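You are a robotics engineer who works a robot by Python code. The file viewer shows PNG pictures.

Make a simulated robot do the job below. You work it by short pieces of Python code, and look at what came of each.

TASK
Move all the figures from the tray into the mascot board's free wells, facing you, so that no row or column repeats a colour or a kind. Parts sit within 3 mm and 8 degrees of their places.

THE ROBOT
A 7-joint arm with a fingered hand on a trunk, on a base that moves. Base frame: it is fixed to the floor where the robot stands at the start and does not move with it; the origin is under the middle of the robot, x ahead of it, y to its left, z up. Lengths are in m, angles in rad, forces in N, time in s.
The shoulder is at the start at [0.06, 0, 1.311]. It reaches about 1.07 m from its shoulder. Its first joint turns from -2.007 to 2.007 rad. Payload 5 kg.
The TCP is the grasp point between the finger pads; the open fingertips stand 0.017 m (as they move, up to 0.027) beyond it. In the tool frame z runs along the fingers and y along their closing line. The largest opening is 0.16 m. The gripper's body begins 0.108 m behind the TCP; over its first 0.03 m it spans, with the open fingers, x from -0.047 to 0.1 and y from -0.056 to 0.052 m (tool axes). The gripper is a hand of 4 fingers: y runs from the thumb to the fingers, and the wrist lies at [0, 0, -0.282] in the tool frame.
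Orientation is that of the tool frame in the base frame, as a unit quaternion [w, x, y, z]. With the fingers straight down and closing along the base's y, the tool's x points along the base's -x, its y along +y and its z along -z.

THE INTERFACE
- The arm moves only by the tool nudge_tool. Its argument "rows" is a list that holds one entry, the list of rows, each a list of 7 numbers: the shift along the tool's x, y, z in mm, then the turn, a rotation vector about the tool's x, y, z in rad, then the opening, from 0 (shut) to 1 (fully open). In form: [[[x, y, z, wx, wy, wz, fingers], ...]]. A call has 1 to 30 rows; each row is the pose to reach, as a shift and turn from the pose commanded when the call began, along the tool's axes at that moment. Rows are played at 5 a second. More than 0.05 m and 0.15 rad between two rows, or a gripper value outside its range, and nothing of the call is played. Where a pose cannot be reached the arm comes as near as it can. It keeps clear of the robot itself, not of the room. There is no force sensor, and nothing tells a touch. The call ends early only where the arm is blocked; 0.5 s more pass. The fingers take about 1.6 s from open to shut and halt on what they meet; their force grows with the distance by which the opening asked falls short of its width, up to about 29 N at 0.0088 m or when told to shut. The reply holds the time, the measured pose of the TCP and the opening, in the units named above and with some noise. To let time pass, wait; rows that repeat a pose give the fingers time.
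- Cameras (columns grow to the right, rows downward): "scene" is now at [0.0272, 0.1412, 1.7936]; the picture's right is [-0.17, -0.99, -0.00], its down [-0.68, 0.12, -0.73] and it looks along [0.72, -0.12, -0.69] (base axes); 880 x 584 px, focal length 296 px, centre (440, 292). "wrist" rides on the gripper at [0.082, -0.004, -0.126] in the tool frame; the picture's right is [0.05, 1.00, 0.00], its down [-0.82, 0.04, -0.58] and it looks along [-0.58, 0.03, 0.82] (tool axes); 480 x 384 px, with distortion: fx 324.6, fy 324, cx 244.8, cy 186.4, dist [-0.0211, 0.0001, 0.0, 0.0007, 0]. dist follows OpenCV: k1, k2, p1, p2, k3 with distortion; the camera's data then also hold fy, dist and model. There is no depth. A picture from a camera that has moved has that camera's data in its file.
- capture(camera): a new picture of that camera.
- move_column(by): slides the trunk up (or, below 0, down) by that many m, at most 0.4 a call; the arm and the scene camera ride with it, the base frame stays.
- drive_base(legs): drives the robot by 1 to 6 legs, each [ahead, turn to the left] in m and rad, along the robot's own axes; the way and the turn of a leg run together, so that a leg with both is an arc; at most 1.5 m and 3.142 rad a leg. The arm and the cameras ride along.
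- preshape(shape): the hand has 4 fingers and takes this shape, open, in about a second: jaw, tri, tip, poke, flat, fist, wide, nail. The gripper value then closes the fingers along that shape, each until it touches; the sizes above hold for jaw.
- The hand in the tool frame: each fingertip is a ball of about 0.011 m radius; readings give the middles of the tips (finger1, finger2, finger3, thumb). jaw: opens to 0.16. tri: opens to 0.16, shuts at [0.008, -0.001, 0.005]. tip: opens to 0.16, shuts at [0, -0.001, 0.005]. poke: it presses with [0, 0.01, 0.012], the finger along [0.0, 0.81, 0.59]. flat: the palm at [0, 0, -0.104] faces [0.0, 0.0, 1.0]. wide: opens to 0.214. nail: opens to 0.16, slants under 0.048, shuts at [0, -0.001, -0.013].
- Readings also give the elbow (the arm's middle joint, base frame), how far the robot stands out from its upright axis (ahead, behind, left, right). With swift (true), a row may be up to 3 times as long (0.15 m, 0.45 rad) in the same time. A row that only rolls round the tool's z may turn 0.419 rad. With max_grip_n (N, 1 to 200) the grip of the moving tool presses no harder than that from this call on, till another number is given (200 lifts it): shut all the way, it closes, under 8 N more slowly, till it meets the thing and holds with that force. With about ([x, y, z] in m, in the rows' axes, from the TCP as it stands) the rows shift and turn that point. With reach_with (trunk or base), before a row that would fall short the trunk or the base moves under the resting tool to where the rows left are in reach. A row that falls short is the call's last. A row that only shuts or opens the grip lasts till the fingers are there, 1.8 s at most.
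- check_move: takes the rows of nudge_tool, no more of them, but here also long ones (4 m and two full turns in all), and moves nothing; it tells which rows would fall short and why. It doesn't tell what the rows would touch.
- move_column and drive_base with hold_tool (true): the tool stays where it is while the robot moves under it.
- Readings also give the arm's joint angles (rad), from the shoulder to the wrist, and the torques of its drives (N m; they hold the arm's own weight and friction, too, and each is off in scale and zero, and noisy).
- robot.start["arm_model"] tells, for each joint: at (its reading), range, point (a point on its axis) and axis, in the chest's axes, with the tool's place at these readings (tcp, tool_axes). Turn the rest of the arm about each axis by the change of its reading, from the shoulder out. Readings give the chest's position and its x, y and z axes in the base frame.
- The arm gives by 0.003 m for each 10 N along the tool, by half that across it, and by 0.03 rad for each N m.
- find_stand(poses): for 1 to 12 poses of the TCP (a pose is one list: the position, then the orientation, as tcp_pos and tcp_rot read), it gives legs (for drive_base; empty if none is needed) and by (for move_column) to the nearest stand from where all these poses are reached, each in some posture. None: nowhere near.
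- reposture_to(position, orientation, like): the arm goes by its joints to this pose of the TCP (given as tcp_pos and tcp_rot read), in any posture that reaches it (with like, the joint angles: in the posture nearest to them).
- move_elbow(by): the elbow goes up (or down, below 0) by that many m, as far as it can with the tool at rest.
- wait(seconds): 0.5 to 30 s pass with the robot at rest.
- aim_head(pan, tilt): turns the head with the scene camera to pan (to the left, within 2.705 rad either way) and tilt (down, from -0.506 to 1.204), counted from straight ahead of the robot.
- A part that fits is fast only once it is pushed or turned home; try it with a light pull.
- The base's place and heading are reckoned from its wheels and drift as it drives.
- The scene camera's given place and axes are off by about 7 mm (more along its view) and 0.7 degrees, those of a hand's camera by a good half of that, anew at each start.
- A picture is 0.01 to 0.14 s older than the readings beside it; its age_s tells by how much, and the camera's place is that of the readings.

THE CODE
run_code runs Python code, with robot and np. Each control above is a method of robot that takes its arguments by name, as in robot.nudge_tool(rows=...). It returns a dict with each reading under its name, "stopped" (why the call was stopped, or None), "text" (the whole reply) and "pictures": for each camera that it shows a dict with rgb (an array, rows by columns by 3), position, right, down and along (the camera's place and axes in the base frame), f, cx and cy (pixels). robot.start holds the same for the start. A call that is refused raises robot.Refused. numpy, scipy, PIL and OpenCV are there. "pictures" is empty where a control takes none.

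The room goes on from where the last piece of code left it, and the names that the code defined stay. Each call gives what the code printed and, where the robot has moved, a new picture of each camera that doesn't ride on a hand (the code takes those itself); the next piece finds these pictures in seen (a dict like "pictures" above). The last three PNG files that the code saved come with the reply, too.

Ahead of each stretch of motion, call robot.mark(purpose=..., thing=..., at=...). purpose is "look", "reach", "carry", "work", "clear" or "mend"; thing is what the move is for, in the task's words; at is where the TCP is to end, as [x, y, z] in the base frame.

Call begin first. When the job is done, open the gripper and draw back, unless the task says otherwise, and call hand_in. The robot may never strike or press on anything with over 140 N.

Request:
begin()

```text
The code runs in /workdir/runs/start0.
time_s: 0.0
tcp_pos: [0.025, -0.4703, 1.0536]
tcp_rot: [0.0, 0.0, 1.0, 0.0]
gripper_width: 0.1602
shape: jaw
fingertips: [[0.0305, 0.0898, 0.0067], [0.0004, 0.0902, 0.006], [-0.0296, 0.0896, 0.0068], [-0.0002, -0.0917, 0.0038]]
joint angles: [1.393, 0.501, -0.293, 2.051, 0.056, 0.721, 2.677]
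joint torques: [-0.39, -27.08, -0.56, -9.34, -0.1, 0.1, -0.27]
elbow: [0.087, -0.2172, 1.6314]
trunk travel left (down, up): [-0.92, 0.07]
robot x, y, heading: [0.0022, -0.0024, 0.003]
stands out: [0.302, 0.302, 0.345, 0.579]
chest position: [-0.0007, -0.0007, 1.3103]
chest axes: [[1.0, 0.0, 0.0], [0.0, 1.0, 0.0001], [0.0, -0.0001, 1.0]]
head pan, tilt: [-0.173, 0.759]
at 0 s; pictures: scene
```

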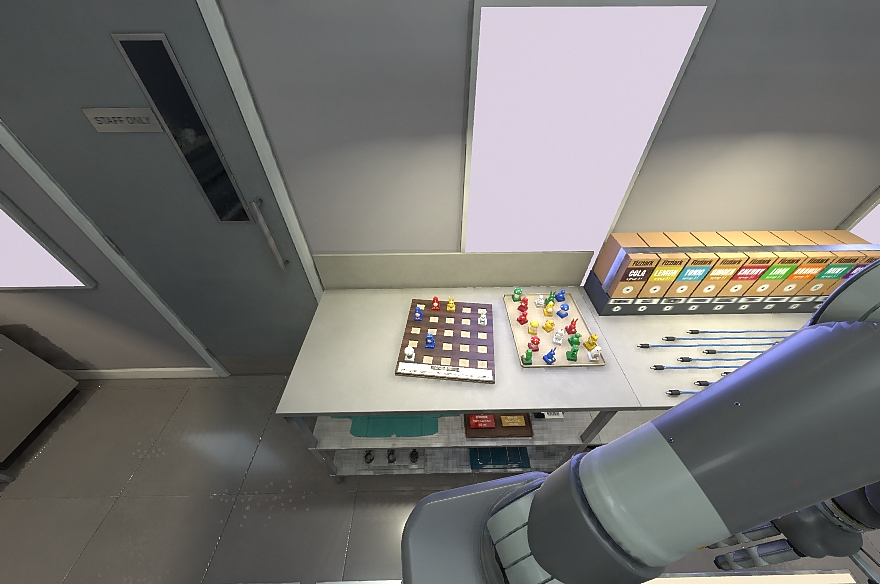

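```python
from PIL import Image
import json
s=robot.start
for k,v in s.items():
    if k not in('pictures','text'): print(k,v)
p=s['pictures']['scene']
print({k:v for k,v in p.items() if k!='rgb'})
im=Image.fromarray(p['rgb'])
im.crop((380,270,630,400)).resize((1500,780),Image.LANCZOS).save('a.png')
```

```text
stopped None
time_s 0.0
tcp_pos [0.025, -0.4703, 1.0536]
tcp_rot [0.0, 0.0, 1.0, 0.0]
gripper_width 0.1602
shape jaw
fingertips [[0.0305, 0.0898, 0.0067], [0.0004, 0.0902, 0.006], [-0.0296, 0.0896, 0.0068], [-0.0002, -0.0917, 0.0038]]
joint angles [1.393, 0.501, -0.293, 2.051, 0.056, 0.721, 2.677]
joint torques [-0.39, -27.08, -0.56, -9.34, -0.1, 0.1, -0.27]
elbow [0.087, -0.2172, 1.6314]
trunk travel left (down, up) [-0.92, 0.07]
robot x, y, heading [0.0022, -0.0024, 0.003]
stands out [0.302, 0.302, 0.345, 0.579]
chest position [-0.0007, -0.0007, 1.3103]
chest axes [[1.0, 0.0, 0.0], [0.0, 1.0, 0.0001], [0.0, -0.0001, 1.0]]
head pan, tilt [-0.173, 0.759]
arm_model {'at': [1.39242, 0.50143, -0.29322, 2.05111, 0.05498, 0.72082, 2.67716], 'range': [[-1.95477, 1.95477], [-0.31416, 2.70526], [-2.56563, 2.56563], [0.03491, 2.56563], [-2.86234, 2.86234], [-2.86234, 2.86234], [-3.00197, 3.00197]], 'point': [[0.06, 0.0001, -0.0999], [0.06, 0.0001, 0.0001], [0.0699, -0.0547, 0.1018], [0.0876, -0.2175, 0.3212], [0.0681, -0.3206, 0.2412], [0.0254, -0.4702, 0.0238], [0.0254, -0.4702, -0.0462]], 'axis': [[0.0, -0.0001, -1.0], [0.9841, 0.1774, 0.0], [0.0853, -0.4729, 0.877], [0.9871, -0.0797, -0.139], [-0.1597, -0.5597, -0.8132], [0.7742, -0.3881, -0.5], [0.0, -0.0005, -1.0]], 'slides': [False, False, False, False, False, False, False], 'tcp': [0.0254, -0.4703, -0.2579], 'tool_axes': [[-1.0, 0.0001, 0.0], [0.0001, 1.0, -0.0005], [0.0, -0.0005, -1.0]]}
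{'position': array([0.0272, 0.1412, 1.7936]), 'right': array([-1.718e-01, -9.851e-01, -1.000e-04]), 'down': array([-0.6775,  0.1183, -0.7259]), 'along': array([ 0.7151, -0.1247, -0.6878]), 'f': 296.0, 'cx': 440.0, 'cy': 292.0, 'age_s': 0.082}
at 0 s; pictures: a.png
```

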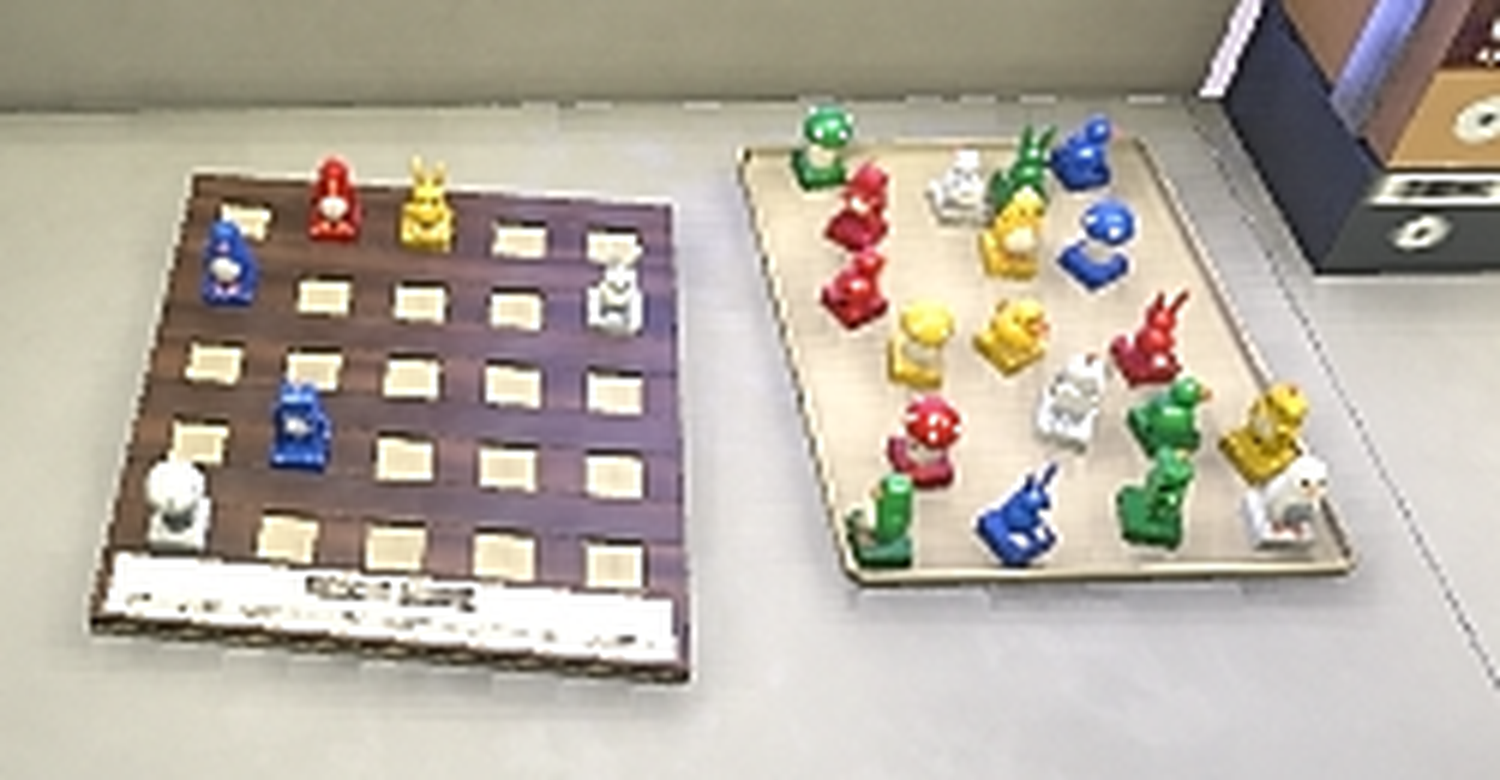

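```python
r=robot.capture(camera='wrist')
print(r['text'])
p=r['pictures']['wrist']; print({k:v for k,v in p.items() if k!='rgb'})
Image.fromarray(p['rgb']).resize((960,768),Image.LANCZOS).save('w.png')
ims=[]
for i in range(12):
    r=robot.capture(camera='scene'); ims.append(r['pictures']['scene']['rgb'].astype(float))
S0=dict(r['pictures']['scene']); print({k:v for k,v in S0.items() if k!='rgb'})
m=np.mean(ims,0); print(np.std(ims,0).mean())
S0['rgb']=m.clip(0,255).astype(np.uint8)
Image.fromarray(S0['rgb']).crop((380,270,630,400)).resize((1750,910),Image.BICUBIC).save('a.png')
print(r['time_s'])
```

```text
taken
{'position': array([-0.0556, -0.4748,  1.179 ]), 'right': array([-5.190e-02,  9.987e-01, -3.000e-04]), 'down': array([0.8147, 0.0425, 0.5784]), 'along': array([ 0.5776,  0.0297, -0.8158]), 'f': 324.6, 'cx': 244.8, 'cy': 186.4, 'fy': 324.0, 'dist': array([-0.0211,  0.0001,  0.    ,  0.0007,  0.    ]), 'model': 'radial', 'age_s': 0.077}
{'position': array([0.0272, 0.1412, 1.7936]), 'right': array([-1.718e-01, -9.851e-01, -1.000e-04]), 'down': array([-0.6775,  0.1183, -0.7259]), 'along': array([ 0.7151, -0.1247, -0.6878]), 'f': 296.0, 'cx': 440.0, 'cy': 292.0, 'age_s': 0.082}
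0.7299016474362712
Traceback (most recent call last):
  File "code2", line 13, in <module>
    print(r['time_s'])
          ~^^^^^^^^^^
KeyError: 'time_s'
at 0 s; pictures: w.png, a.png
```

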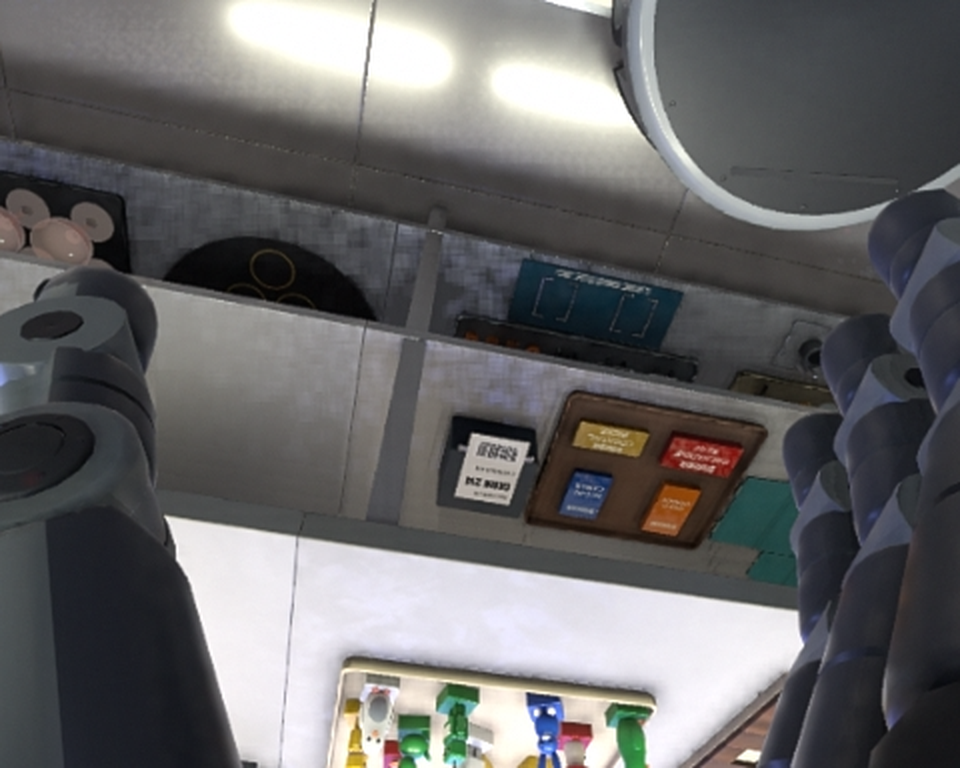

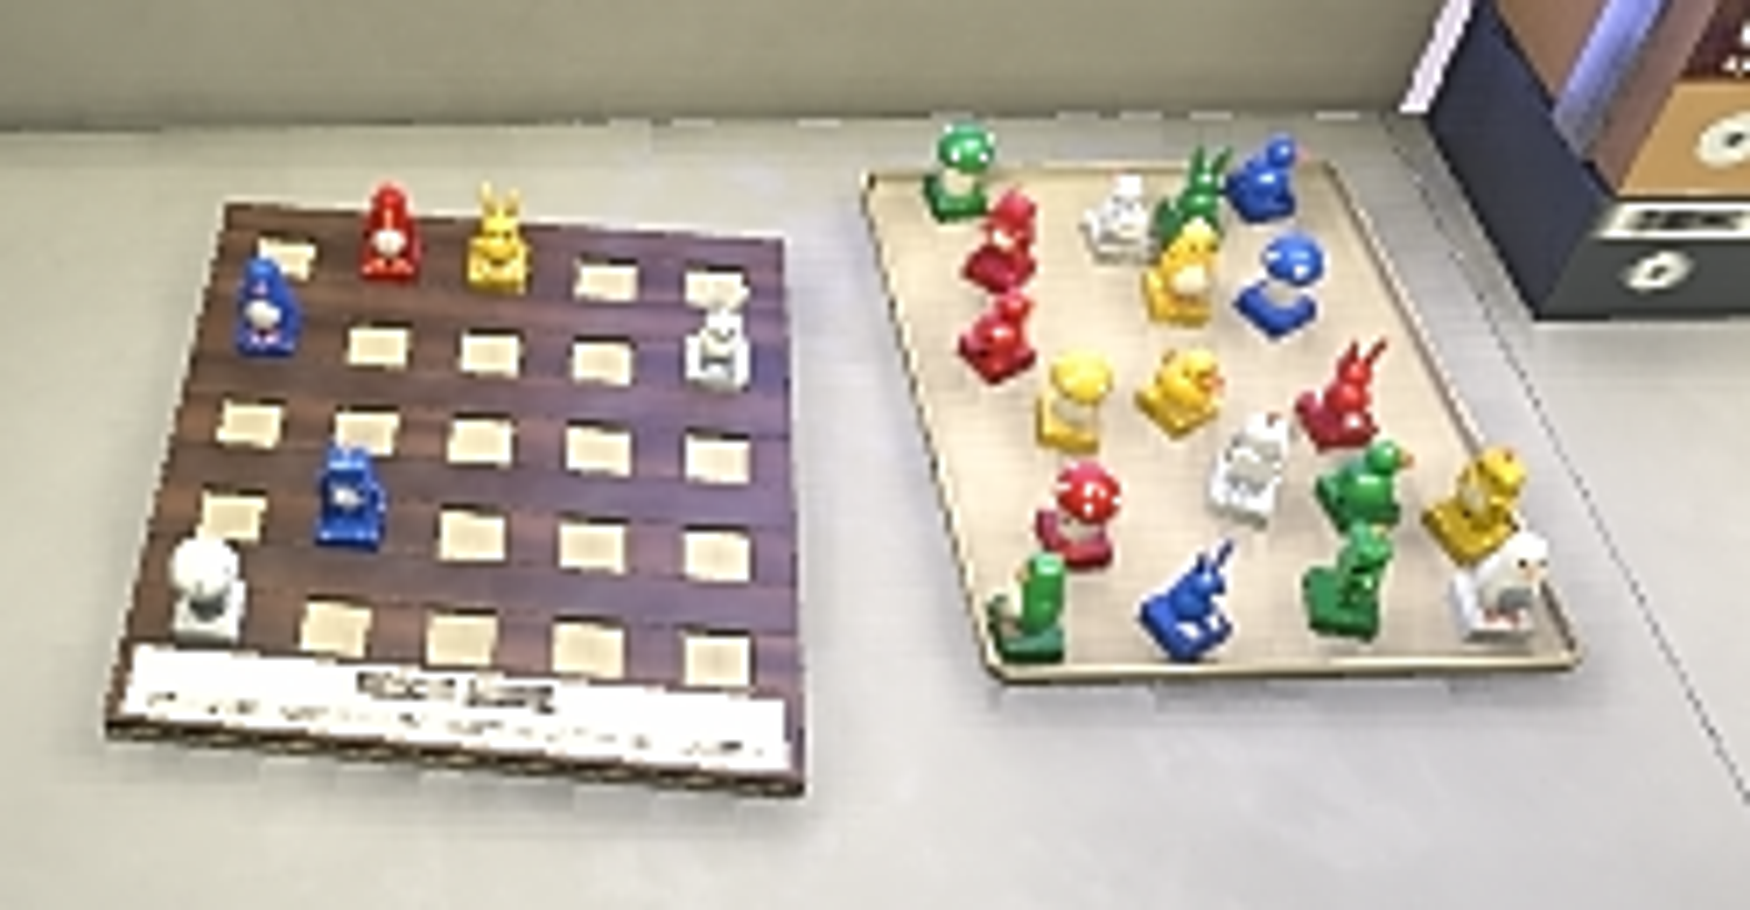

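```python
import cv2
from scipy.spatial.transform import Rotation as Rot
from scipy.optimize import least_squares
W0=p
def camR(c): 
    M=np.array([c['right'],c['down'],c['along']],float).T
    u,_,vt=np.linalg.svd(M); return u@vt
def Kof(c): return np.array([[c['f'],0,c['cx']],[0,c.get('fy',c['f']),c['cy']],[0,0,1.]])
def ray(c,u,v):
    d=c.get('dist',None)
    if d is None: x=(u-c['cx'])/c['f']; y=(v-c['cy'])/c['f']
    else: x,y=cv2.undistortPoints(np.array([[[u,v]]],float),Kof(c),np.array(d,float))[0,0]
    r=camR(c)@np.array([x,y,1.]); return np.array(c['position'],float), r/np.linalg.norm(r)
def onz(c,u,v,z):
    o,d=ray(c,u,v); return o+d*(z-o[2])/d[2]
def proj(c,P):
    P=np.atleast_2d(P); q=(P-np.array(c['position']))@camR(c)
    x=q[:,0]/q[:,2]; y=q[:,1]/q[:,2]
    d=c.get('dist',None)
    if d is not None:
        k1,k2,p1,p2,k3=d; r2=x*x+y*y; f=1+k1*r2+k2*r2*r2+k3*r2**3
        x,y=x*f+2*p1*x*y+p2*(r2+2*x*x), y*f+p1*(r2+2*y*y)+2*p2*x*y
    return np.c_[x*c['f']+c['cx'], y*c.get('fy',c['f'])+c['cy']]
def tri(obs):
    A=np.zeros((3,3));b=np.zeros(3);rs=[]
    for c,u,v in obs:
        o,d=ray(c,u,v);M=np.eye(3)-np.outer(d,d);A+=M;b+=M@o;rs.append((o,M))
    P=np.linalg.solve(A,b); return P,[np.linalg.norm(M@(P-o)) for o,M in rs]
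np.set_printoptions(precision=4,suppress=True,linewidth=150)
print(tri([(W0,345/2,662/2),(S0,1577/7+380,660/7+270)]))
print(tri([(W0,655/2,700/2),(S0,995/7+380,672/7+270)]))
Image.fromarray(W0['rgb']).crop((140,300,400,384)).resize((1560,504),Image.BICUBIC).save('w.png')
for z in (0.85,0.88,0.9):
    print(z)
    for nm,(u,v) in dict(b_fl=(225,205),b_fr=(783,240),b_nl=(107,725),b_nr=(803,782),t_fl=(862,175),t_fr=(1325,162),t_nl=(995,672),t_nr=(1577,660)).items():
        print(nm,onz(S0,u/7+380,v/7+270,z))
    print('table',onz(S0,277,412,z),onz(S0,640,406,z),onz(S0,325,290,z),onz(S0,580,286,z))
```

```text
(array([ 0.5331, -0.5803,  0.8331]), [np.float64(0.003693225786092627), np.float64(0.003693225786092519)])
(array([ 0.5813, -0.2703,  0.8346]), [np.float64(0.0055805150873822675), np.float64(0.005580515087382281)])
0.85
b_fl [0.9828 0.1024 0.85  ]
b_fr [ 0.8906 -0.243   0.85  ]
b_nl [0.6164 0.2015 0.85  ]
b_nr [ 0.524  -0.1404  0.85  ]
t_fl [ 0.9388 -0.3116  0.85  ]
t_fr [ 0.8981 -0.6164  0.85  ]
t_nl [ 0.5678 -0.2588  0.85  ]
t_nr [ 0.5221 -0.5633  0.85  ]
table [0.5413 0.5887 0.85  ] [ 0.3569 -0.5852  0.85  ] [1.114  0.4967 0.85  ] [ 0.935  -0.6901  0.85  ]
0.88
b_fl [0.9524 0.1036 0.88  ]
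b_fr [ 0.8631 -0.2308  0.88  ]
b_nl [0.5977 0.1996 0.88  ]
b_nr [ 0.5082 -0.1314  0.88  ]
t_fl [ 0.9098 -0.2973  0.88  ]
t_fr [ 0.8704 -0.5923  0.88  ]
t_nl [ 0.5506 -0.2461  0.88  ]
t_nr [ 0.5063 -0.5409  0.88  ]
table [0.525  0.5745 0.88  ] [ 0.3465 -0.5621  0.88  ] [1.0794 0.4854 0.88  ] [ 0.9061 -0.6637  0.88  ]
0.9
b_fl [0.9322 0.1044 0.9   ]
b_fr [ 0.8448 -0.2227  0.9   ]
b_nl [0.5852 0.1983 0.9   ]
b_nr [ 0.4977 -0.1255  0.9   ]
t_fl [ 0.8905 -0.2877  0.9   ]
t_fr [ 0.852  -0.5763  0.9   ]
t_nl [ 0.5392 -0.2376  0.9   ]
t_nr [ 0.4958 -0.5259  0.9   ]
table [0.5141 0.565  0.9   ] [ 0.3395 -0.5467  0.9   ] [1.0564 0.4779 0.9   ] [ 0.8869 -0.646   0.9   ]
at 0 s; pictures: w.png
```

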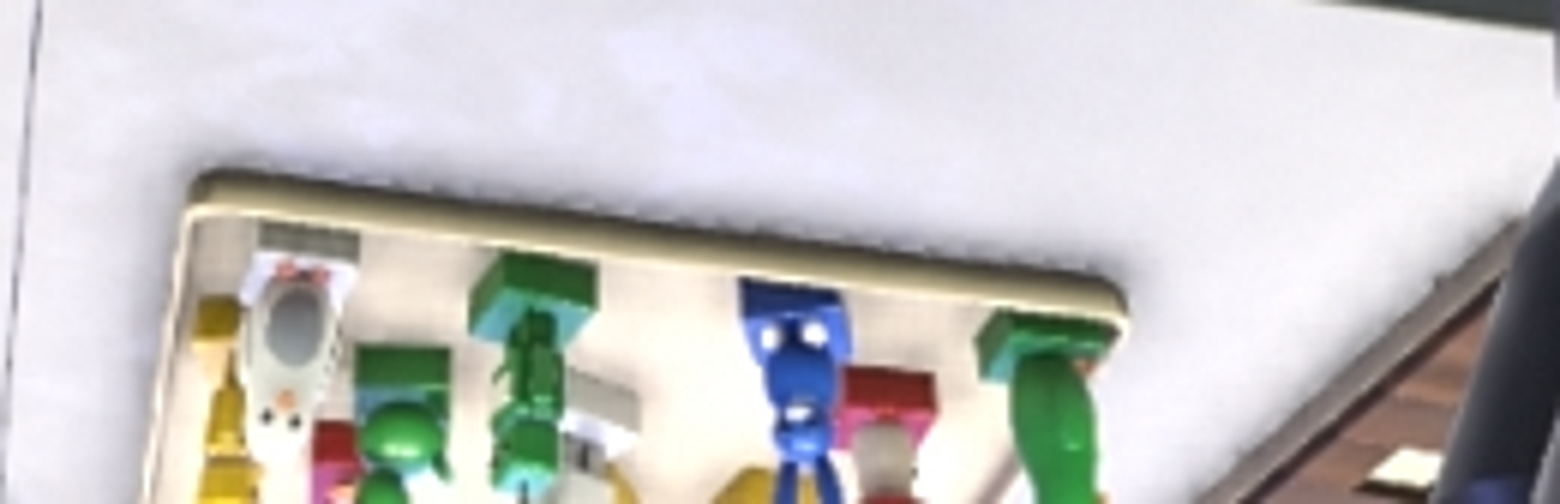

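```python
AM=s['arm_model']
q_at=np.array(AM['at']);PT=np.array(AM['point']);AX=np.array(AM['axis']);AX/=np.linalg.norm(AX,axis=1)[:,None]
RNG=np.array(AM['range']);T0R=np.array(AM['tool_axes']).T;T0p=np.array(AM['tcp'])
def fk(q):
    R=np.eye(3);t=np.zeros(3);pts=[];axs=[]
    for i in range(7):
        pts.append(R@PT[i]+t);axs.append(R@AX[i])
        Ri=Rot.from_rotvec(AX[i]*(q[i]-q_at[i])).as_matrix()
        t=t+R@(PT[i]-Ri@PT[i]);R=R@Ri
    return R@T0p+t,R@T0R,np.array(pts),np.array(axs)
for q in ([0,0,0,0,0,0,0],[0,0.9,0,1.2,0,1.04,0]):
    a=fk(np.array(q,float));print(a[0],a[1],a[2],sep='\n')
import itertools
cols='RYBWG';kinds='PRXMD'
given={(0,1):'RP',(0,2):'YR',(1,0):'BP',(1,4):'WR',(3,1):'BX',(4,0):'WM'}
def solve(given):
    sols=[];g=dict(given);cells=[(r,c) for r in range(5) for c in range(5) if (r,c) not in g]
    allf=[a+b for a in cols for b in kinds]
    def ok(rc,f):
        for (r,c),h in g.items():
            if h==f: return False
            if (r==rc[0] or c==rc[1]) and (h[0]==f[0] or h[1]==f[1]): return False
        return True
    def rec():
        best=None
        for rc in cells:
            if rc in g: continue
            o=[f for f in allf if ok(rc,f)]
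            if best is None or len(o)<len(best[1]): best=(rc,o)
        if best is None: sols.append(dict(g));return
        for f in best[1]:
            g[best[0]]=f;rec();del g[best[0]]
    rec();return sols
sols=solve(given);print(len(sols))
for so in sols:
    print('\n'.join(' '.join(so[r,c] for c in range(5)) for r in range(5)));print()
Image.fromarray(S0['rgb']).crop((240,380,880,584)).resize((1920,612),Image.BICUBIC).save('a.png')
# floor features
print(onz(S0,335,478,0), onz(W0,437/2,213/2,0), onz(S0,770,578,0))
print(tri([(W0,305/2,533/2),(S0,640,406)]))
```

```text
[0.0599 0.0003 1.0619]
[[-0.     -1.      0.    ]
 [ 1.     -0.      0.0002]
 [-0.0002  0.      1.    ]]
[[ 0.06    0.0001 -0.0999]
 [ 0.06    0.0001  0.0001]
 [ 0.06    0.0001  0.116 ]
 [ 0.0995  0.0001  0.387 ]
 [ 0.0599  0.0002  0.5128]
 [ 0.0599  0.0003  0.7802]
 [ 0.0599  0.0003  0.8502]]
[ 0.7939  0.0603 -0.2259]
[[ 0.4025  0.9001  0.1666]
 [ 0.8764 -0.4315  0.2137]
 [ 0.2643  0.06   -0.9626]]
[[ 0.06    0.0001 -0.0999]
 [ 0.06    0.0001  0.0001]
 [ 0.1508  0.0001  0.0722]
 [ 0.3876  0.0001  0.2097]
 [ 0.5162  0.0002  0.1803]
 [ 0.747   0.0001  0.0453]
 [ 0.7586  0.0151 -0.0221]]
1
GD RP YR WX BM
BP YM GX RD WR
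YX WD RM BR GP
RR BX WP GM YD
WM GR BD YP RX

[0.5765 0.6102 0.    ] [ 0.4125 -0.5509  0.    ] [-0.1421 -1.2901  0.    ]
(array([ 0.3659, -0.6051,  0.823 ]), [np.float64(0.0007377537449120256), np.float64(0.0007377537449117366)])
at 0 s; pictures: a.png
```

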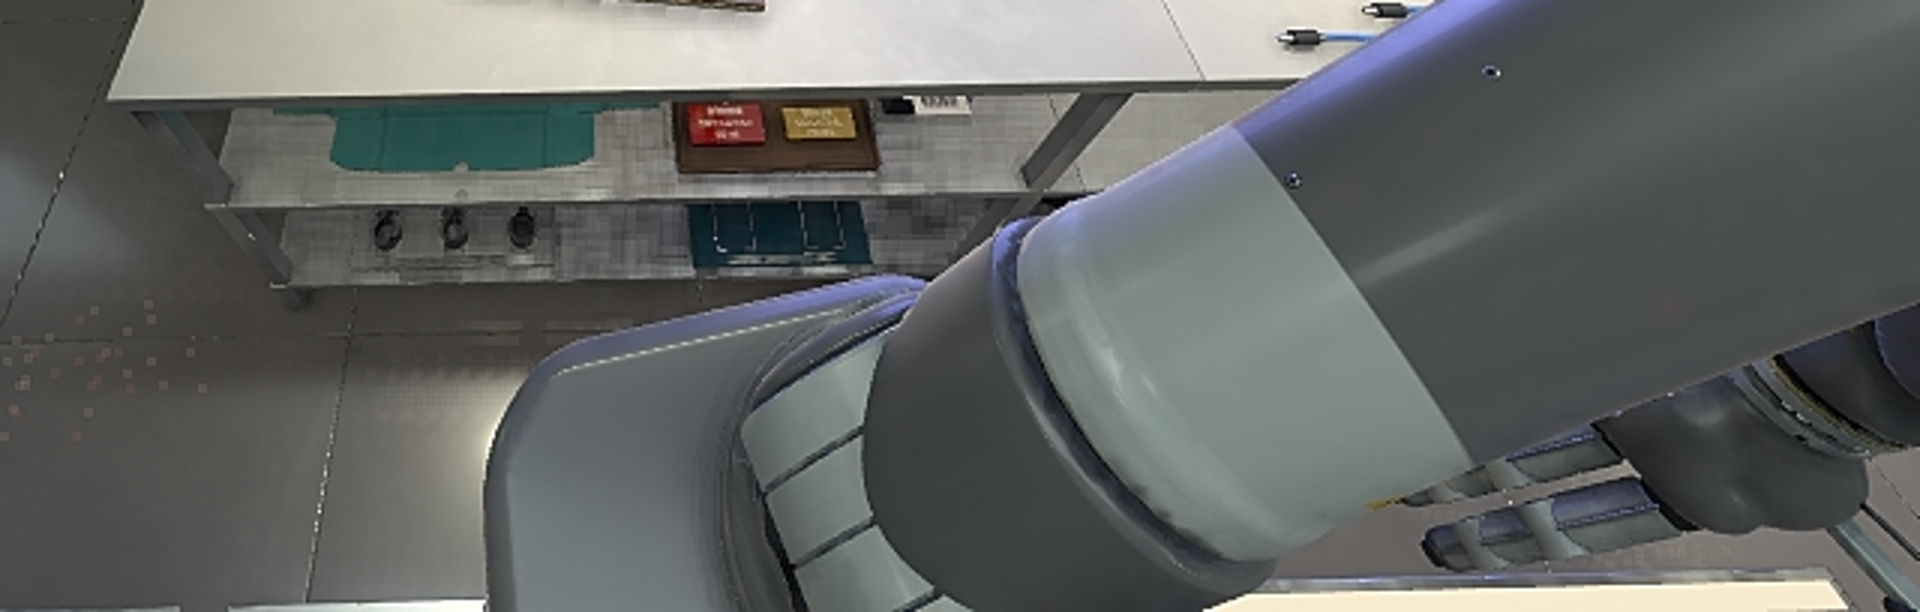

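```python
SOL=sols[0]; DEST={f:rc for rc,f in SOL.items() if rc not in given}
def sp(u,v,z): return onz(S0,u/7+380,v/7+270,z)
wp={(0,0):(287,260),(0,3):(606,282),(0,4):(714,289),(1,1):(378,346),(1,2):(490,353),(1,3):(602,362),(2,0):(250,424),(2,2):(481,441),(2,3):(598,450),(2,4):(717,459),(3,2):(472,535),(3,3):(592,545),(3,4):(717,555),(4,1):(335,628),(4,2):(461,638),(4,3):(589,649),(4,4):(717,659)}
A=[];B=[]
for (r,c),(u,v) in wp.items(): A.append([1,r,c]);B.append(sp(u,v,0.835)[:2])
co=np.linalg.lstsq(np.array(A,float),np.array(B),rcond=None)[0];print(co,np.linalg.norm(co[1:],axis=1),np.arctan2(-co[1,1],-co[1,0]),np.abs(np.array(A)@co-B).max())
fp=dict(GM=(958,198),RX=(1000,265),RD=(996,352),WD=(1118,238),GR=(1186,228),BD=(1260,197),YP=(1177,298),BM=(1276,305),YM=(1069,425),YD=(1175,405),RR=(1335,418),WX=(1243,492),GD=(1355,503),YX=(1467,527),RM=(1075,537),GP=(1030,633),BR=(1183,625),GX=(1342,605),WP=(1492,608))
F0={k:sp(u,v,0.835)[:2] for k,(u,v) in fp.items()}
th=-0.155;U=np.array([np.cos(th),np.sin(th)]);V=np.array([-np.sin(th),np.cos(th)])
for k in F0:
    r,c=DEST[k];w=np.array([1,r,c])@co
    out=[]
    for (su,sv) in ((0.19,0.01),(0.19,-0.10)):
        sh=su*U+sv*V; out+= [np.linalg.norm(F0[k]-sh),np.linalg.norm(w-sh)]
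    print(k,F0[k],(r,c),w,'uv',np.array([F0[k]@U,F0[k]@V,w@U,w@V]),np.array(out))
print(tri([(W0,345/2,655/2),(S0,1577/7+380,668/7+270)]))
print([onz(S0,u,v,0.823)[:2]@U for u,v in((277,412.5),(640,406))],onz(W0,305/2,533/2,0.823)[:2]@U,onz(W0,790/2,605/2,0.823)[:2]@U)
```

```text
[[ 0.9427  0.0693]
 [-0.0651  0.0183]
 [-0.0181 -0.0659]] [0.0677 0.0684] -0.2737472908239182 0.0013882333600448993
GM [ 0.9216 -0.374 ] (3, 3) [ 0.693  -0.0736] uv [ 0.9683 -0.2272  0.6961  0.0343] [0.8136 0.5066 0.7886 0.5236]
RX [ 0.8592 -0.3787] (4, 4) [ 0.6098 -0.1212] uv [ 0.9073 -0.2415  0.6212 -0.0256] [0.7601 0.4326 0.7312 0.4375]
RD [ 0.7901 -0.349 ] (1, 3) [ 0.8233 -0.1101] uv [ 0.8345 -0.2229  0.8304  0.0183] [0.6853 0.6405 0.6561 0.6512]
WD [ 0.8689 -0.4625] (2, 1) [0.7943 0.04  ] uv [ 0.9299 -0.3229  0.7786  0.1621] [0.8113 0.608  0.7727 0.6444]
GR [ 0.8698 -0.5097] (4, 1) [0.664  0.0766] uv [ 0.9381 -0.3693  0.6443  0.1782] [0.8387 0.4844 0.7951 0.5327]
BD [ 0.8883 -0.5701] (4, 2) [0.646  0.0107] uv [ 0.9657 -0.4262  0.6366  0.1103] [0.8899 0.4577 0.8414 0.4936]
YP [ 0.8131 -0.4773] (4, 3) [ 0.6279 -0.0553] uv [ 0.877  -0.3461  0.6289  0.0423] [0.7738 0.4401 0.7298 0.4614]
BM [ 0.7969 -0.5357] (0, 4) [ 0.8703 -0.1943] uv [ 0.87   -0.4062  0.8899 -0.0577] [0.7973 0.7032 0.7458 0.7012]
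YM [ 0.7285 -0.3704] (1, 1) [0.8595 0.0217] uv [ 0.777  -0.2535  0.8458  0.1541] [0.6434 0.6715 0.6067 0.7033]
YD [ 0.7321 -0.4387] (3, 4) [ 0.6749 -0.1395] uv [ 0.791  -0.3204  0.6884 -0.0336] [0.6859 0.5003 0.6402 0.5028]
RR [ 0.7064 -0.5279] (3, 0) [0.7473 0.1242] uv [ 0.7794 -0.4125  0.7191  0.2381] [0.7252 0.5762 0.6672 0.6279]
WX [ 0.6649 -0.4493] (0, 3) [ 0.8884 -0.1284] uv [ 0.7263 -0.3413  0.8976  0.0103] [0.6411 0.7076 0.5881 0.7161]
GD [ 0.6466 -0.5088] (0, 0) [0.9427 0.0693] uv [ 0.7174 -0.4029  0.9207  0.214 ] [0.6698 0.7586 0.6082 0.7953]
YX [ 0.6202 -0.5629] (2, 0) [0.8124 0.1059] uv [ 0.6996 -0.4604  0.7863  0.2301] [0.6935 0.6356 0.6242 0.6816]
RM [ 0.6518 -0.3419] (2, 2) [ 0.7762 -0.0259] uv [ 0.6967 -0.2371  0.7709  0.0942] [0.5638 0.587  0.5249 0.6125]
GP [ 0.5962 -0.2928] (2, 4) [ 0.7401 -0.1578] uv [ 0.6343 -0.1972  0.7555 -0.0416] [0.4902 0.5679 0.4548 0.5685]
BR [ 0.5868 -0.3765] (2, 3) [ 0.7581 -0.0918] uv [ 0.6378 -0.2814  0.7632  0.0263] [0.5343 0.5735 0.4832 0.587 ]
GX [ 0.5839 -0.4677] (1, 2) [ 0.8414 -0.0442] uv [ 0.6491 -0.372   0.8381  0.0862] [0.5972 0.6526 0.5336 0.6743]
WP [ 0.568  -0.5475] (3, 2) [ 0.7111 -0.0076] uv [ 0.6457 -0.4532  0.7037  0.1022] [0.6498 0.522  0.5766 0.5521]
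(array([ 0.5315, -0.5815,  0.8272]), [np.float64(0.0033600849542817766), np.float64(0.0033600849542816855)])
[np.float64(0.4548133105628897), np.float64(0.45552920712411143)] 0.4540963752768532 0.4629641944908607
at 0 s; pictures: none, as the robot has not moved
```

```python
pts=np.array([(625,80),(660,150),(720,205),(800,228),(870,222),(612,20)])/2
for z in (0.1,0.2,0.3,0.4): print(z,[round(float(np.linalg.norm(onz(W0,u,v,z)[:2])),3) for u,v in pts])
Image.fromarray(W0['rgb']).crop((220,0,480,130)).resize((1300,650),Image.BICUBIC).save('w.png')
from scipy.spatial.transform import Slerp
ST={'r':s}
def q2R(q): return Rot.from_quat([q[1],q[2],q[3],q[0]]).as_matrix()
def R2q(R):
    x,y,z,w=Rot.from_matrix(R).as_quat(); return [float(w),float(x),float(y),float(z)]
def cur(): r=ST['r']; return np.array(r['tcp_pos'],float),q2R(r['tcp_rot'])
def Rz(a): return Rot.from_rotvec([0,0,a]).as_matrix()
def Rdown(psi,tilt=(0,0)):
    # tool x (camera side) at azimuth psi, fingers down; tilt: world rotation vector (x,y)
    R=np.array([[np.cos(psi),np.sin(psi),0],[np.sin(psi),-np.cos(psi),0],[0,0,-1.]])
    return Rot.from_rotvec([tilt[0],tilt[1],0]).as_matrix()@R
def torows(poses,ref=None):
    p0,R0=ref if ref is not None else cur()
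    return [[*(1000*R0.T@(p-p0)).tolist(),*Rot.from_matrix(R0.T@R).as_rotvec().tolist(),float(g)] for p,R,g in poses]
def ease(n): t=np.arange(1,n+1)/n; return 0.5-0.5*np.cos(np.pi*t)
def show(r,keys=('time_s','stopped','tcp_pos','tcp_rot','gripper_width','joint angles')):
    print({k:r.get(k) for k in keys})
p0,R0=cur()
a0=np.arctan2(p0[1],p0[0]-0.06);r0=np.hypot(p0[1],p0[0]-0.06)
poses=[]
for e in ease(18):
    a=a0+e*(-0.45-a0);rr=r0+e*(0.46-r0)
    poses.append((np.array([0.06+rr*np.cos(a),rr*np.sin(a),p0[2]+e*(1.15-p0[2])]),Rdown(np.pi+e*(1.195+0.9)),1.0))
rows1=torows(poses)
print(poses[-1][0]);print(robot.check_move(rows=[rows1])['text'])
```

```text
0.1 [0.292, 0.304, 0.337, 0.378, 0.41, 0.294]
0.2 [0.302, 0.3, 0.311, 0.33, 0.346, 0.31]
0.3 [0.314, 0.301, 0.293, 0.288, 0.287, 0.325]
0.4 [0.328, 0.307, 0.283, 0.257, 0.237, 0.341]
[ 0.4742 -0.2001  1.15  ]
every row is in reach
fingertips at the last pose, as now bent (base frame): [[0.412, -0.271, 1.142], [0.397, -0.245, 1.142], [0.382, -0.219, 1.142], [0.554, -0.154, 1.145]]
at 0 s; pictures: scene, w.png
```

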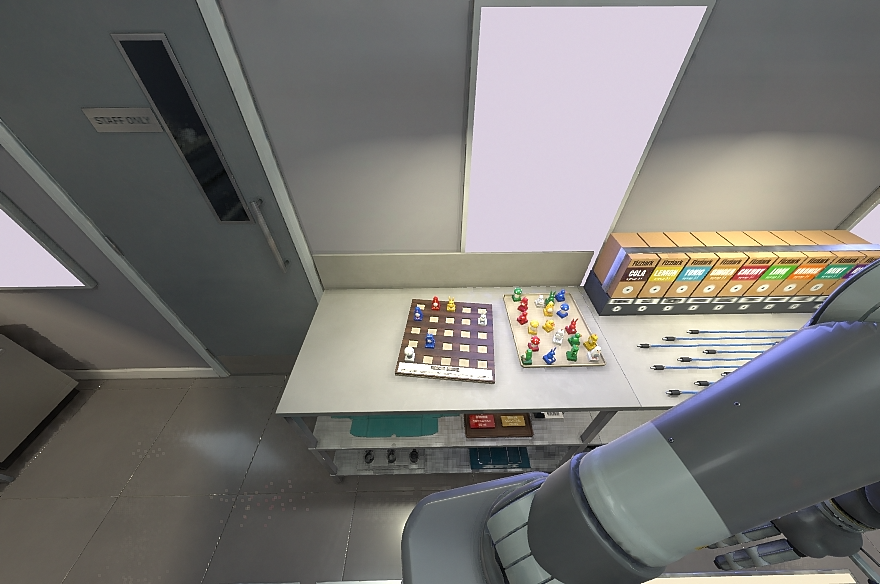

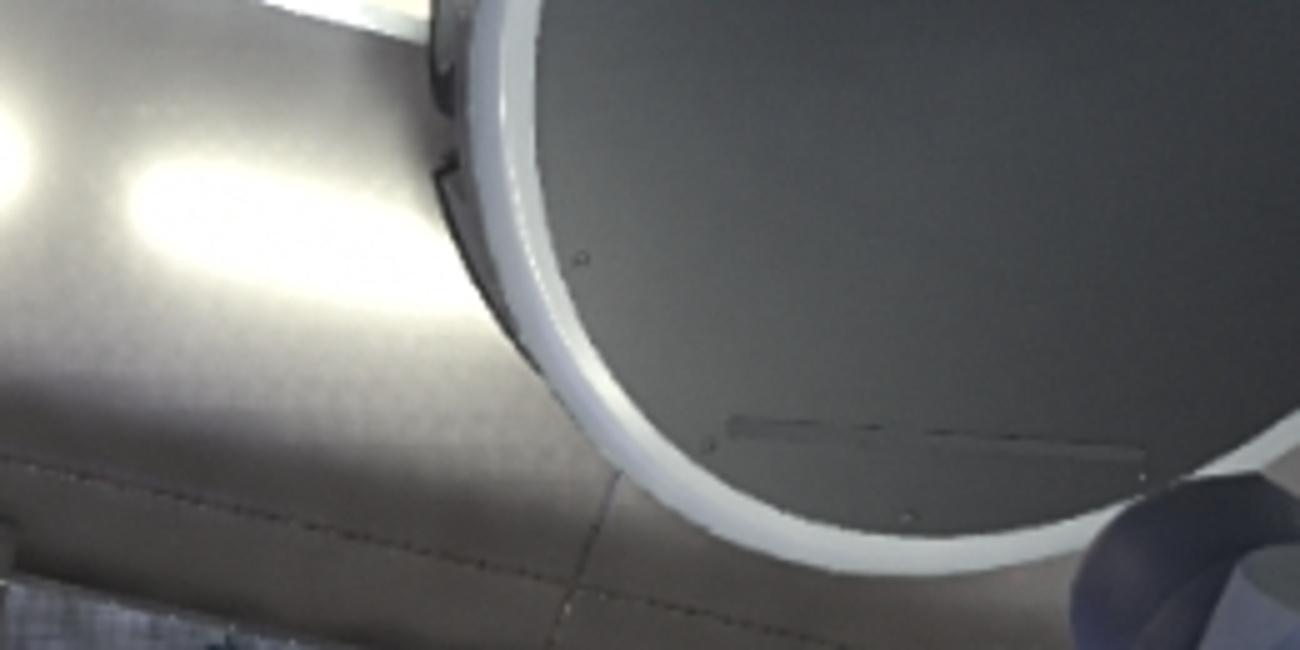

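```python
LOG=[]
def do(name,**kw):
    r=getattr(robot,name)(**kw)
    if 'tcp_pos' in r: ST['r']=r
    LOG.append((name,kw,{k:v for k,v in r.items() if k!='pictures'}))
    if r.get('stopped'): print('STOPPED',r['stopped'])
    return r
PICS=[]
def cap(cam='wrist',n=4,tag=''):
    ims=[]
    for i in range(n):
        r=robot.capture(camera=cam);c=dict(r['pictures'][cam]);ims.append(c['rgb'].astype(np.float32))
    if n>2: ims=ims[1:]
    c['rgb']=np.mean(ims,0).round().clip(0,255).astype(np.uint8);c['tag']=tag;c['cam']=cam
    c['st']={k:v for k,v in ST['r'].items() if k not in('pictures','text')}
    PICS.append(c);c['id']=len(PICS)-1;return c
def sv(c,name,sc=3,box=None):
    im=Image.fromarray(c['rgb'] if isinstance(c,dict) else c)
    if box: im=im.crop(box)
    im.resize((int(im.width*sc),int(im.height*sc)),Image.BICUBIC).save(name)
robot.mark(purpose='reach',thing='figures in the tray',at=[0.474,-0.2,1.15])
r=do('nudge_tool',rows=[rows1]);print(r['text'])
print(r['pictures'].keys())
c=cap(tag='front');sv(c,'w.png',2)
```

```text
Traceback (most recent call last):
  File "code7", line 23, in <module>
    r=do('nudge_tool',rows=[rows1]);print(r['text'])
  File "code7", line 4, in do
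    r=getattr(robot,name)(**kw)
Refused: row 7 steps farther than a row can; nothing moved
at 0 s; pictures: scene
```

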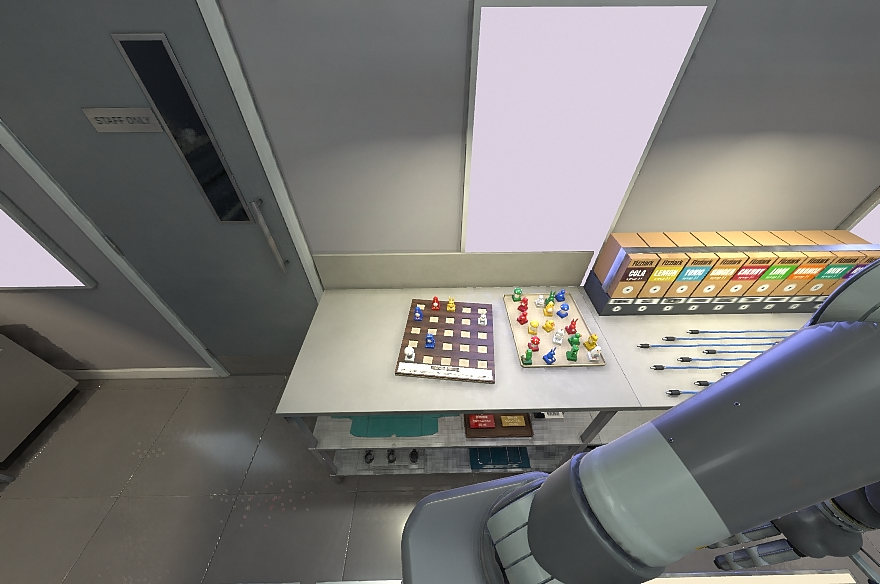

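```python
def retime(dense,vmax=0.046,wmax=0.138,acc=0.45,vcap=None):
    # dense: list of (p,R,g); unit-speed measure in rows, trapezoid profile. vcap: optional per-sample cap on m/row
    P=np.array([d[0] for d in dense]);Rs=Rot.from_matrix(np.array([d[1] for d in dense]));G=np.array([d[2] for d in dense],float)
    dl=np.linalg.norm(np.diff(P,axis=0),axis=1);da=(Rs[:-1].inv()*Rs[1:]).magnitude()
    ds=np.maximum(np.maximum(dl/vmax,da/wmax),1e-6)
    v=np.ones(len(dense))
    if vcap is not None:
        fr=np.r_[dl/ds,dl[-1]/ds[-1]]; v=np.minimum(1,np.asarray(vcap)/np.maximum(fr,1e-9))
    v[0]=min(v[0],0.15);v[-1]=min(v[-1],0.08)
    for i in range(1,len(v)): v[i]=min(v[i],np.sqrt(v[i-1]**2+2*acc*ds[i-1]))
    for i in range(len(v)-2,-1,-1): v[i]=min(v[i],np.sqrt(v[i+1]**2+2*acc*ds[i]))
    t=np.r_[0,np.cumsum(ds/(0.5*(v[1:]+v[:-1])))]
    n=max(1,int(np.ceil(t[-1])));tt=np.minimum(np.arange(1,n+1)*t[-1]/n,t[-1])
    sl=Slerp(t,Rs)(tt).as_matrix()
    return [(np.array([np.interp(x,t,P[:,k]) for k in range(3)]),sl[i],float(np.interp(x,t,G))) for i,x in enumerate(tt)]
dense=[]
for e in np.linspace(0,1,200):
    a=a0+e*(-0.45-a0);rr=r0+e*(0.46-r0)
    dense.append((np.array([0.06+rr*np.cos(a),rr*np.sin(a),p0[2]+e*(1.15-p0[2])]),Rdown(np.pi+e*(1.195+0.9)),1.0))
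poses=retime(dense);print(len(poses))
robot.mark(purpose='reach',thing='figures in the tray',at=[0.474,-0.2,1.15])
r=do('nudge_tool',rows=[torows(poses)]);print(r['text'])
print(r['pictures'].keys())
c=cap(tag='front');sv(c,'w.png',2)
```

```text
17
time_s: 3.9
tcp_pos: [0.4733, -0.199, 1.1499]
tcp_rot: [0.003, 0.866, -0.5, 0.0]
gripper_width: 0.1602
shape: jaw
fingertips: [[0.03, 0.0901, 0.0063], [0.0001, 0.0906, 0.0059], [-0.0309, 0.09, 0.0054], [-0.0002, -0.0917, 0.0038]]
joint angles: [0.717, 0.293, 0.307, 2.042, -0.382, 0.962, 2.028]
joint torques: [-0.8, -24.15, 2.46, -10.87, -0.06, -0.02, -0.22]
elbow: [0.1785, -0.0869, 1.6674]
joints allow a turn about the tool's z of: [1.047, -5.585]
trunk travel left (down, up): [-0.92, 0.07]
robot x, y, heading: [0.0022, -0.0024, 0.003]
stands out: [0.574, 0.302, 0.345, 0.345]
chest position: [-0.0006, -0.0006, 1.3102]
chest axes: [[1.0, 0.0, -0.0001], [0.0, 1.0, 0.0], [0.0001, 0.0, 1.0]]
head pan, tilt: [-0.173, 0.759]
dict_keys([])
at 4 s; pictures: scene, w.png
```

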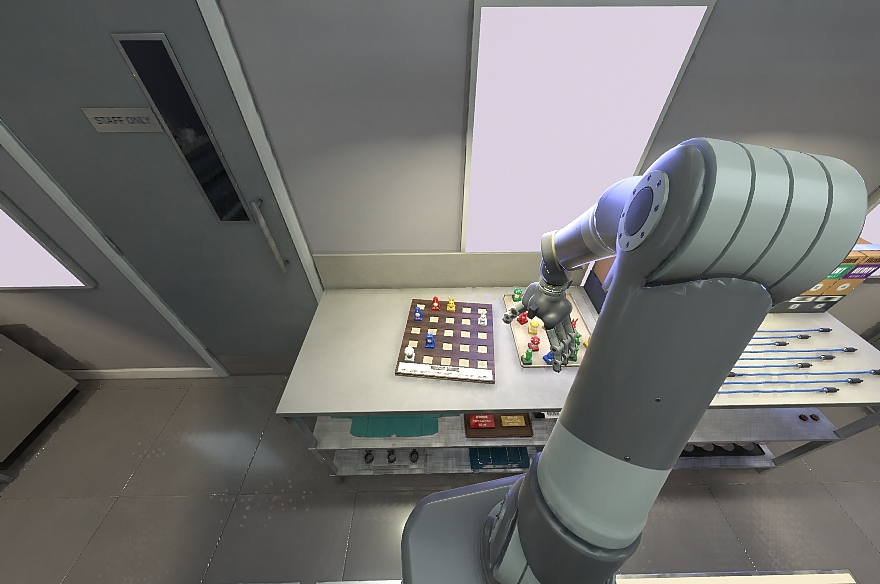

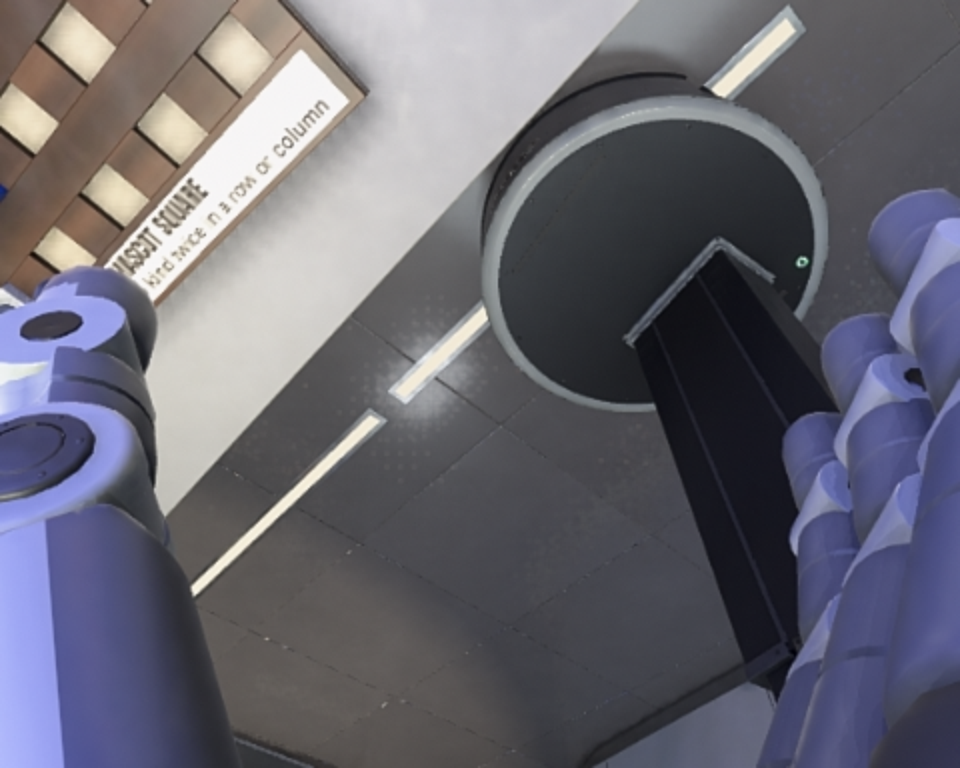

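```python
robot.mark(purpose='reach',thing='figures in the tray',at=[0.467,-0.493,1.05])
r=do('drive_base',legs=[[0,-0.95],[0.168,0.5]]);print(r['text'])
c=cap(tag='driven');sv(c,'w0.png',2)
if not r['stopped']:
    r=do('move_column',by=-0.10);show(r)
    r=do('preshape',shape='tip');print(r['text'])
    c=cap(tag='low');sv(c,'w.png',2)
```

```text
time_s: 8.8
tcp_pos: [0.4653, -0.4925, 1.1512]
tcp_rot: [0.001, 0.73, -0.683, 0.0]
gripper_width: 0.1602
shape: jaw
fingertips: [[0.03, 0.0901, 0.0063], [0.0001, 0.0906, 0.0059], [-0.0309, 0.09, 0.0054], [-0.0002, -0.0917, 0.0038]]
joint angles: [0.717, 0.293, 0.305, 2.042, -0.375, 0.958, 2.023]
joint torques: [0.02, -24.65, 2.32, -10.92, -0.07, 0.0, -0.34]
elbow: [0.2479, -0.2635, 1.6708]
trunk travel left (down, up): [-0.92, 0.07]
robot x, y, heading: [0.1283, -0.1071, -0.453]
stands out: [0.574, 0.302, 0.345, 0.345]
chest position: [0.1257, -0.1057, 1.3115]
chest axes: [[0.899, -0.438, -0.0002], [0.438, 0.899, 0.0], [0.0002, -0.0001, 1.0]]
head pan, tilt: [-0.173, 0.759]
{'time_s': 10.5, 'stopped': None, 'tcp_pos': [0.466, -0.4942, 1.0517], 'tcp_rot': [0.0, 0.731, -0.683, 0.001], 'gripper_width': 0.1602, 'joint angles': [0.717, 0.293, 0.305, 2.042, -0.375, 0.958, 2.021]}
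time_s: 11.4
tcp_pos: [0.466, -0.4939, 1.0513]
tcp_rot: [0.001, 0.731, -0.683, 0.0]
gripper_width: 0.1602
shape: tip
fingertips: [[0.0298, 0.125, -0.0135], [0.0001, 0.0906, 0.0059], [-0.0304, 0.124, -0.0143], [0.0009, -0.0928, 0.0049]]
joint angles: [0.717, 0.295, 0.304, 2.042, -0.375, 0.958, 2.021]
joint torques: [-0.17, -24.0, 1.76, -11.27, -0.13, 0.08, -0.25]
elbow: [0.2498, -0.2603, 1.571]
trunk travel left (down, up): [-0.82, 0.17]
robot x, y, heading: [0.1283, -0.1071, -0.453]
stands out: [0.574, 0.302, 0.345, 0.345]
chest position: [0.1274, -0.1057, 1.2112]
chest axes: [[0.899, -0.438, -0.0001], [0.438, 0.899, 0.0], [0.0, 0.0, 1.0]]
head pan, tilt: [-0.173, 0.759]
at 11 s; pictures: scene, w0.png, w.png
```

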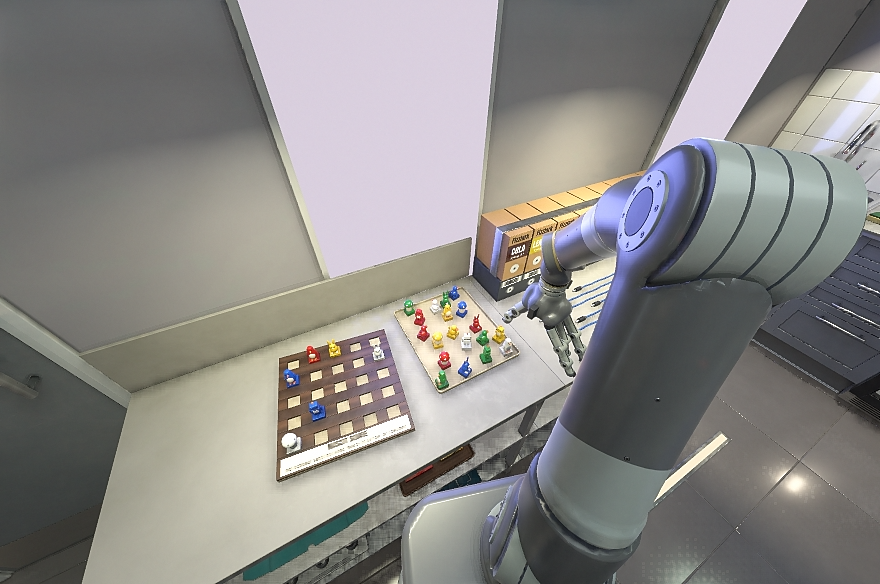

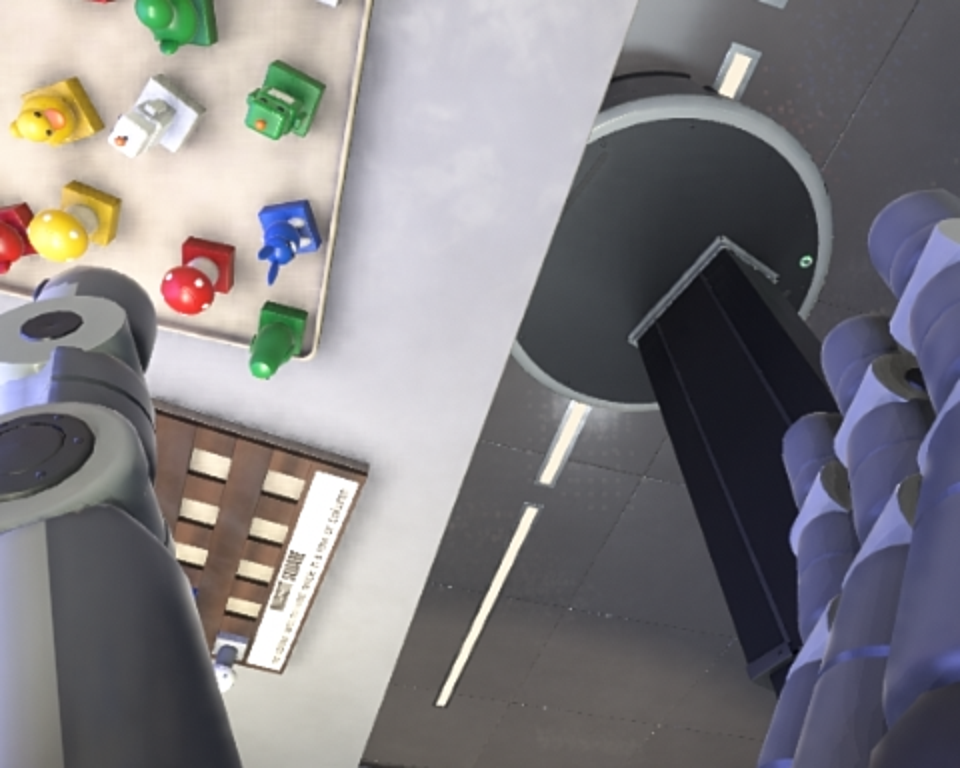

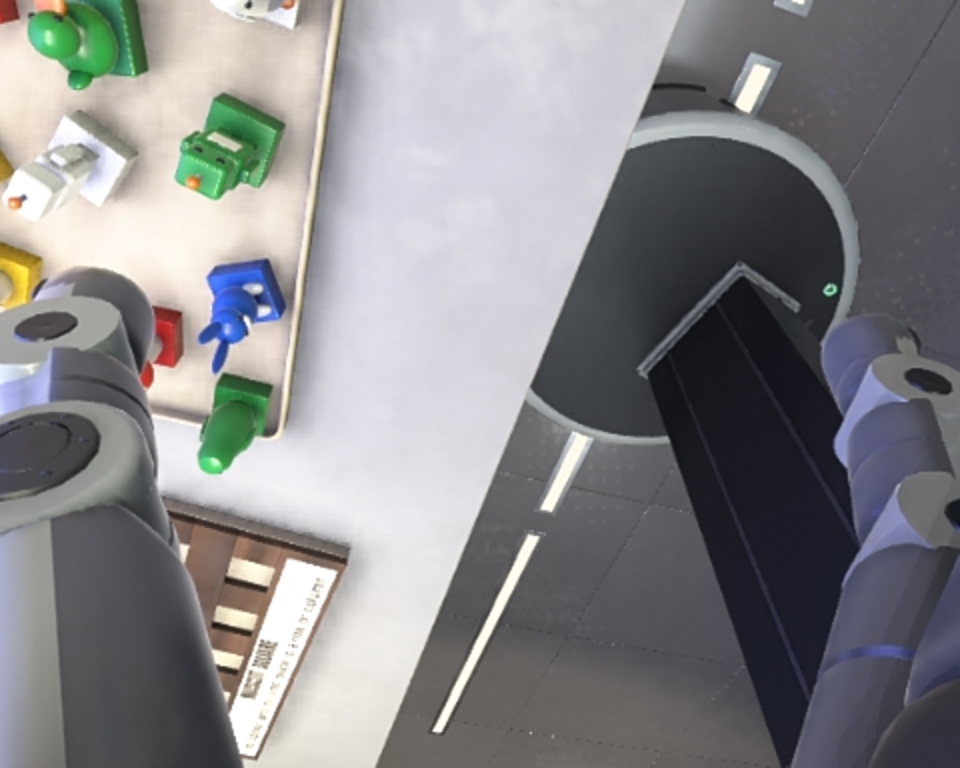

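```python
S1=cap('scene',n=6,tag='stand')
def uv(u,v,z): xy=u*U+v*V; return np.array([xy[0],xy[1],z])
def line(a,b,n=100):
    sl=Slerp([0,1],Rot.from_matrix([a[1],b[1]]))
    return [(a[0]+(b[0]-a[0])*e,sl(e).as_matrix(),a[2]+(b[2]-a[2])*e) for e in np.linspace(0,1,n)]
p,R=cur();tp=uv(0.78,-0.44,0.99)
poses=retime(line((p,R,1.0),(tp,Rdown(-np.pi/2-0.155),1.0)))
print(robot.check_move(rows=[torows(poses)])['text'])
robot.mark(purpose='look',thing='figures in the tray',at=tp.tolist())
r=do('nudge_tool',rows=[torows(poses)]);show(r)
c=cap(tag='A');sv(c,'w.png',3)
sv(S1,'s.png',5,(260,270,540,490))
```

```text
every row is in reach
fingertips at the last pose, as now bent (base frame): [[0.575, -0.565, 1.003], [0.613, -0.54, 0.983], [0.584, -0.505, 1.003], [0.794, -0.568, 0.985]]
{'time_s': 13.5, 'stopped': None, 'tcp_pos': [0.7013, -0.5554, 0.9891], 'tcp_rot': [0.0, -0.652, 0.758, 0.002], 'gripper_width': 0.1602, 'joint angles': [0.36, 0.85, 0.222, 1.276, -0.527, 1.223, 2.386]}
at 13 s; pictures: scene, w.png, s.png
```

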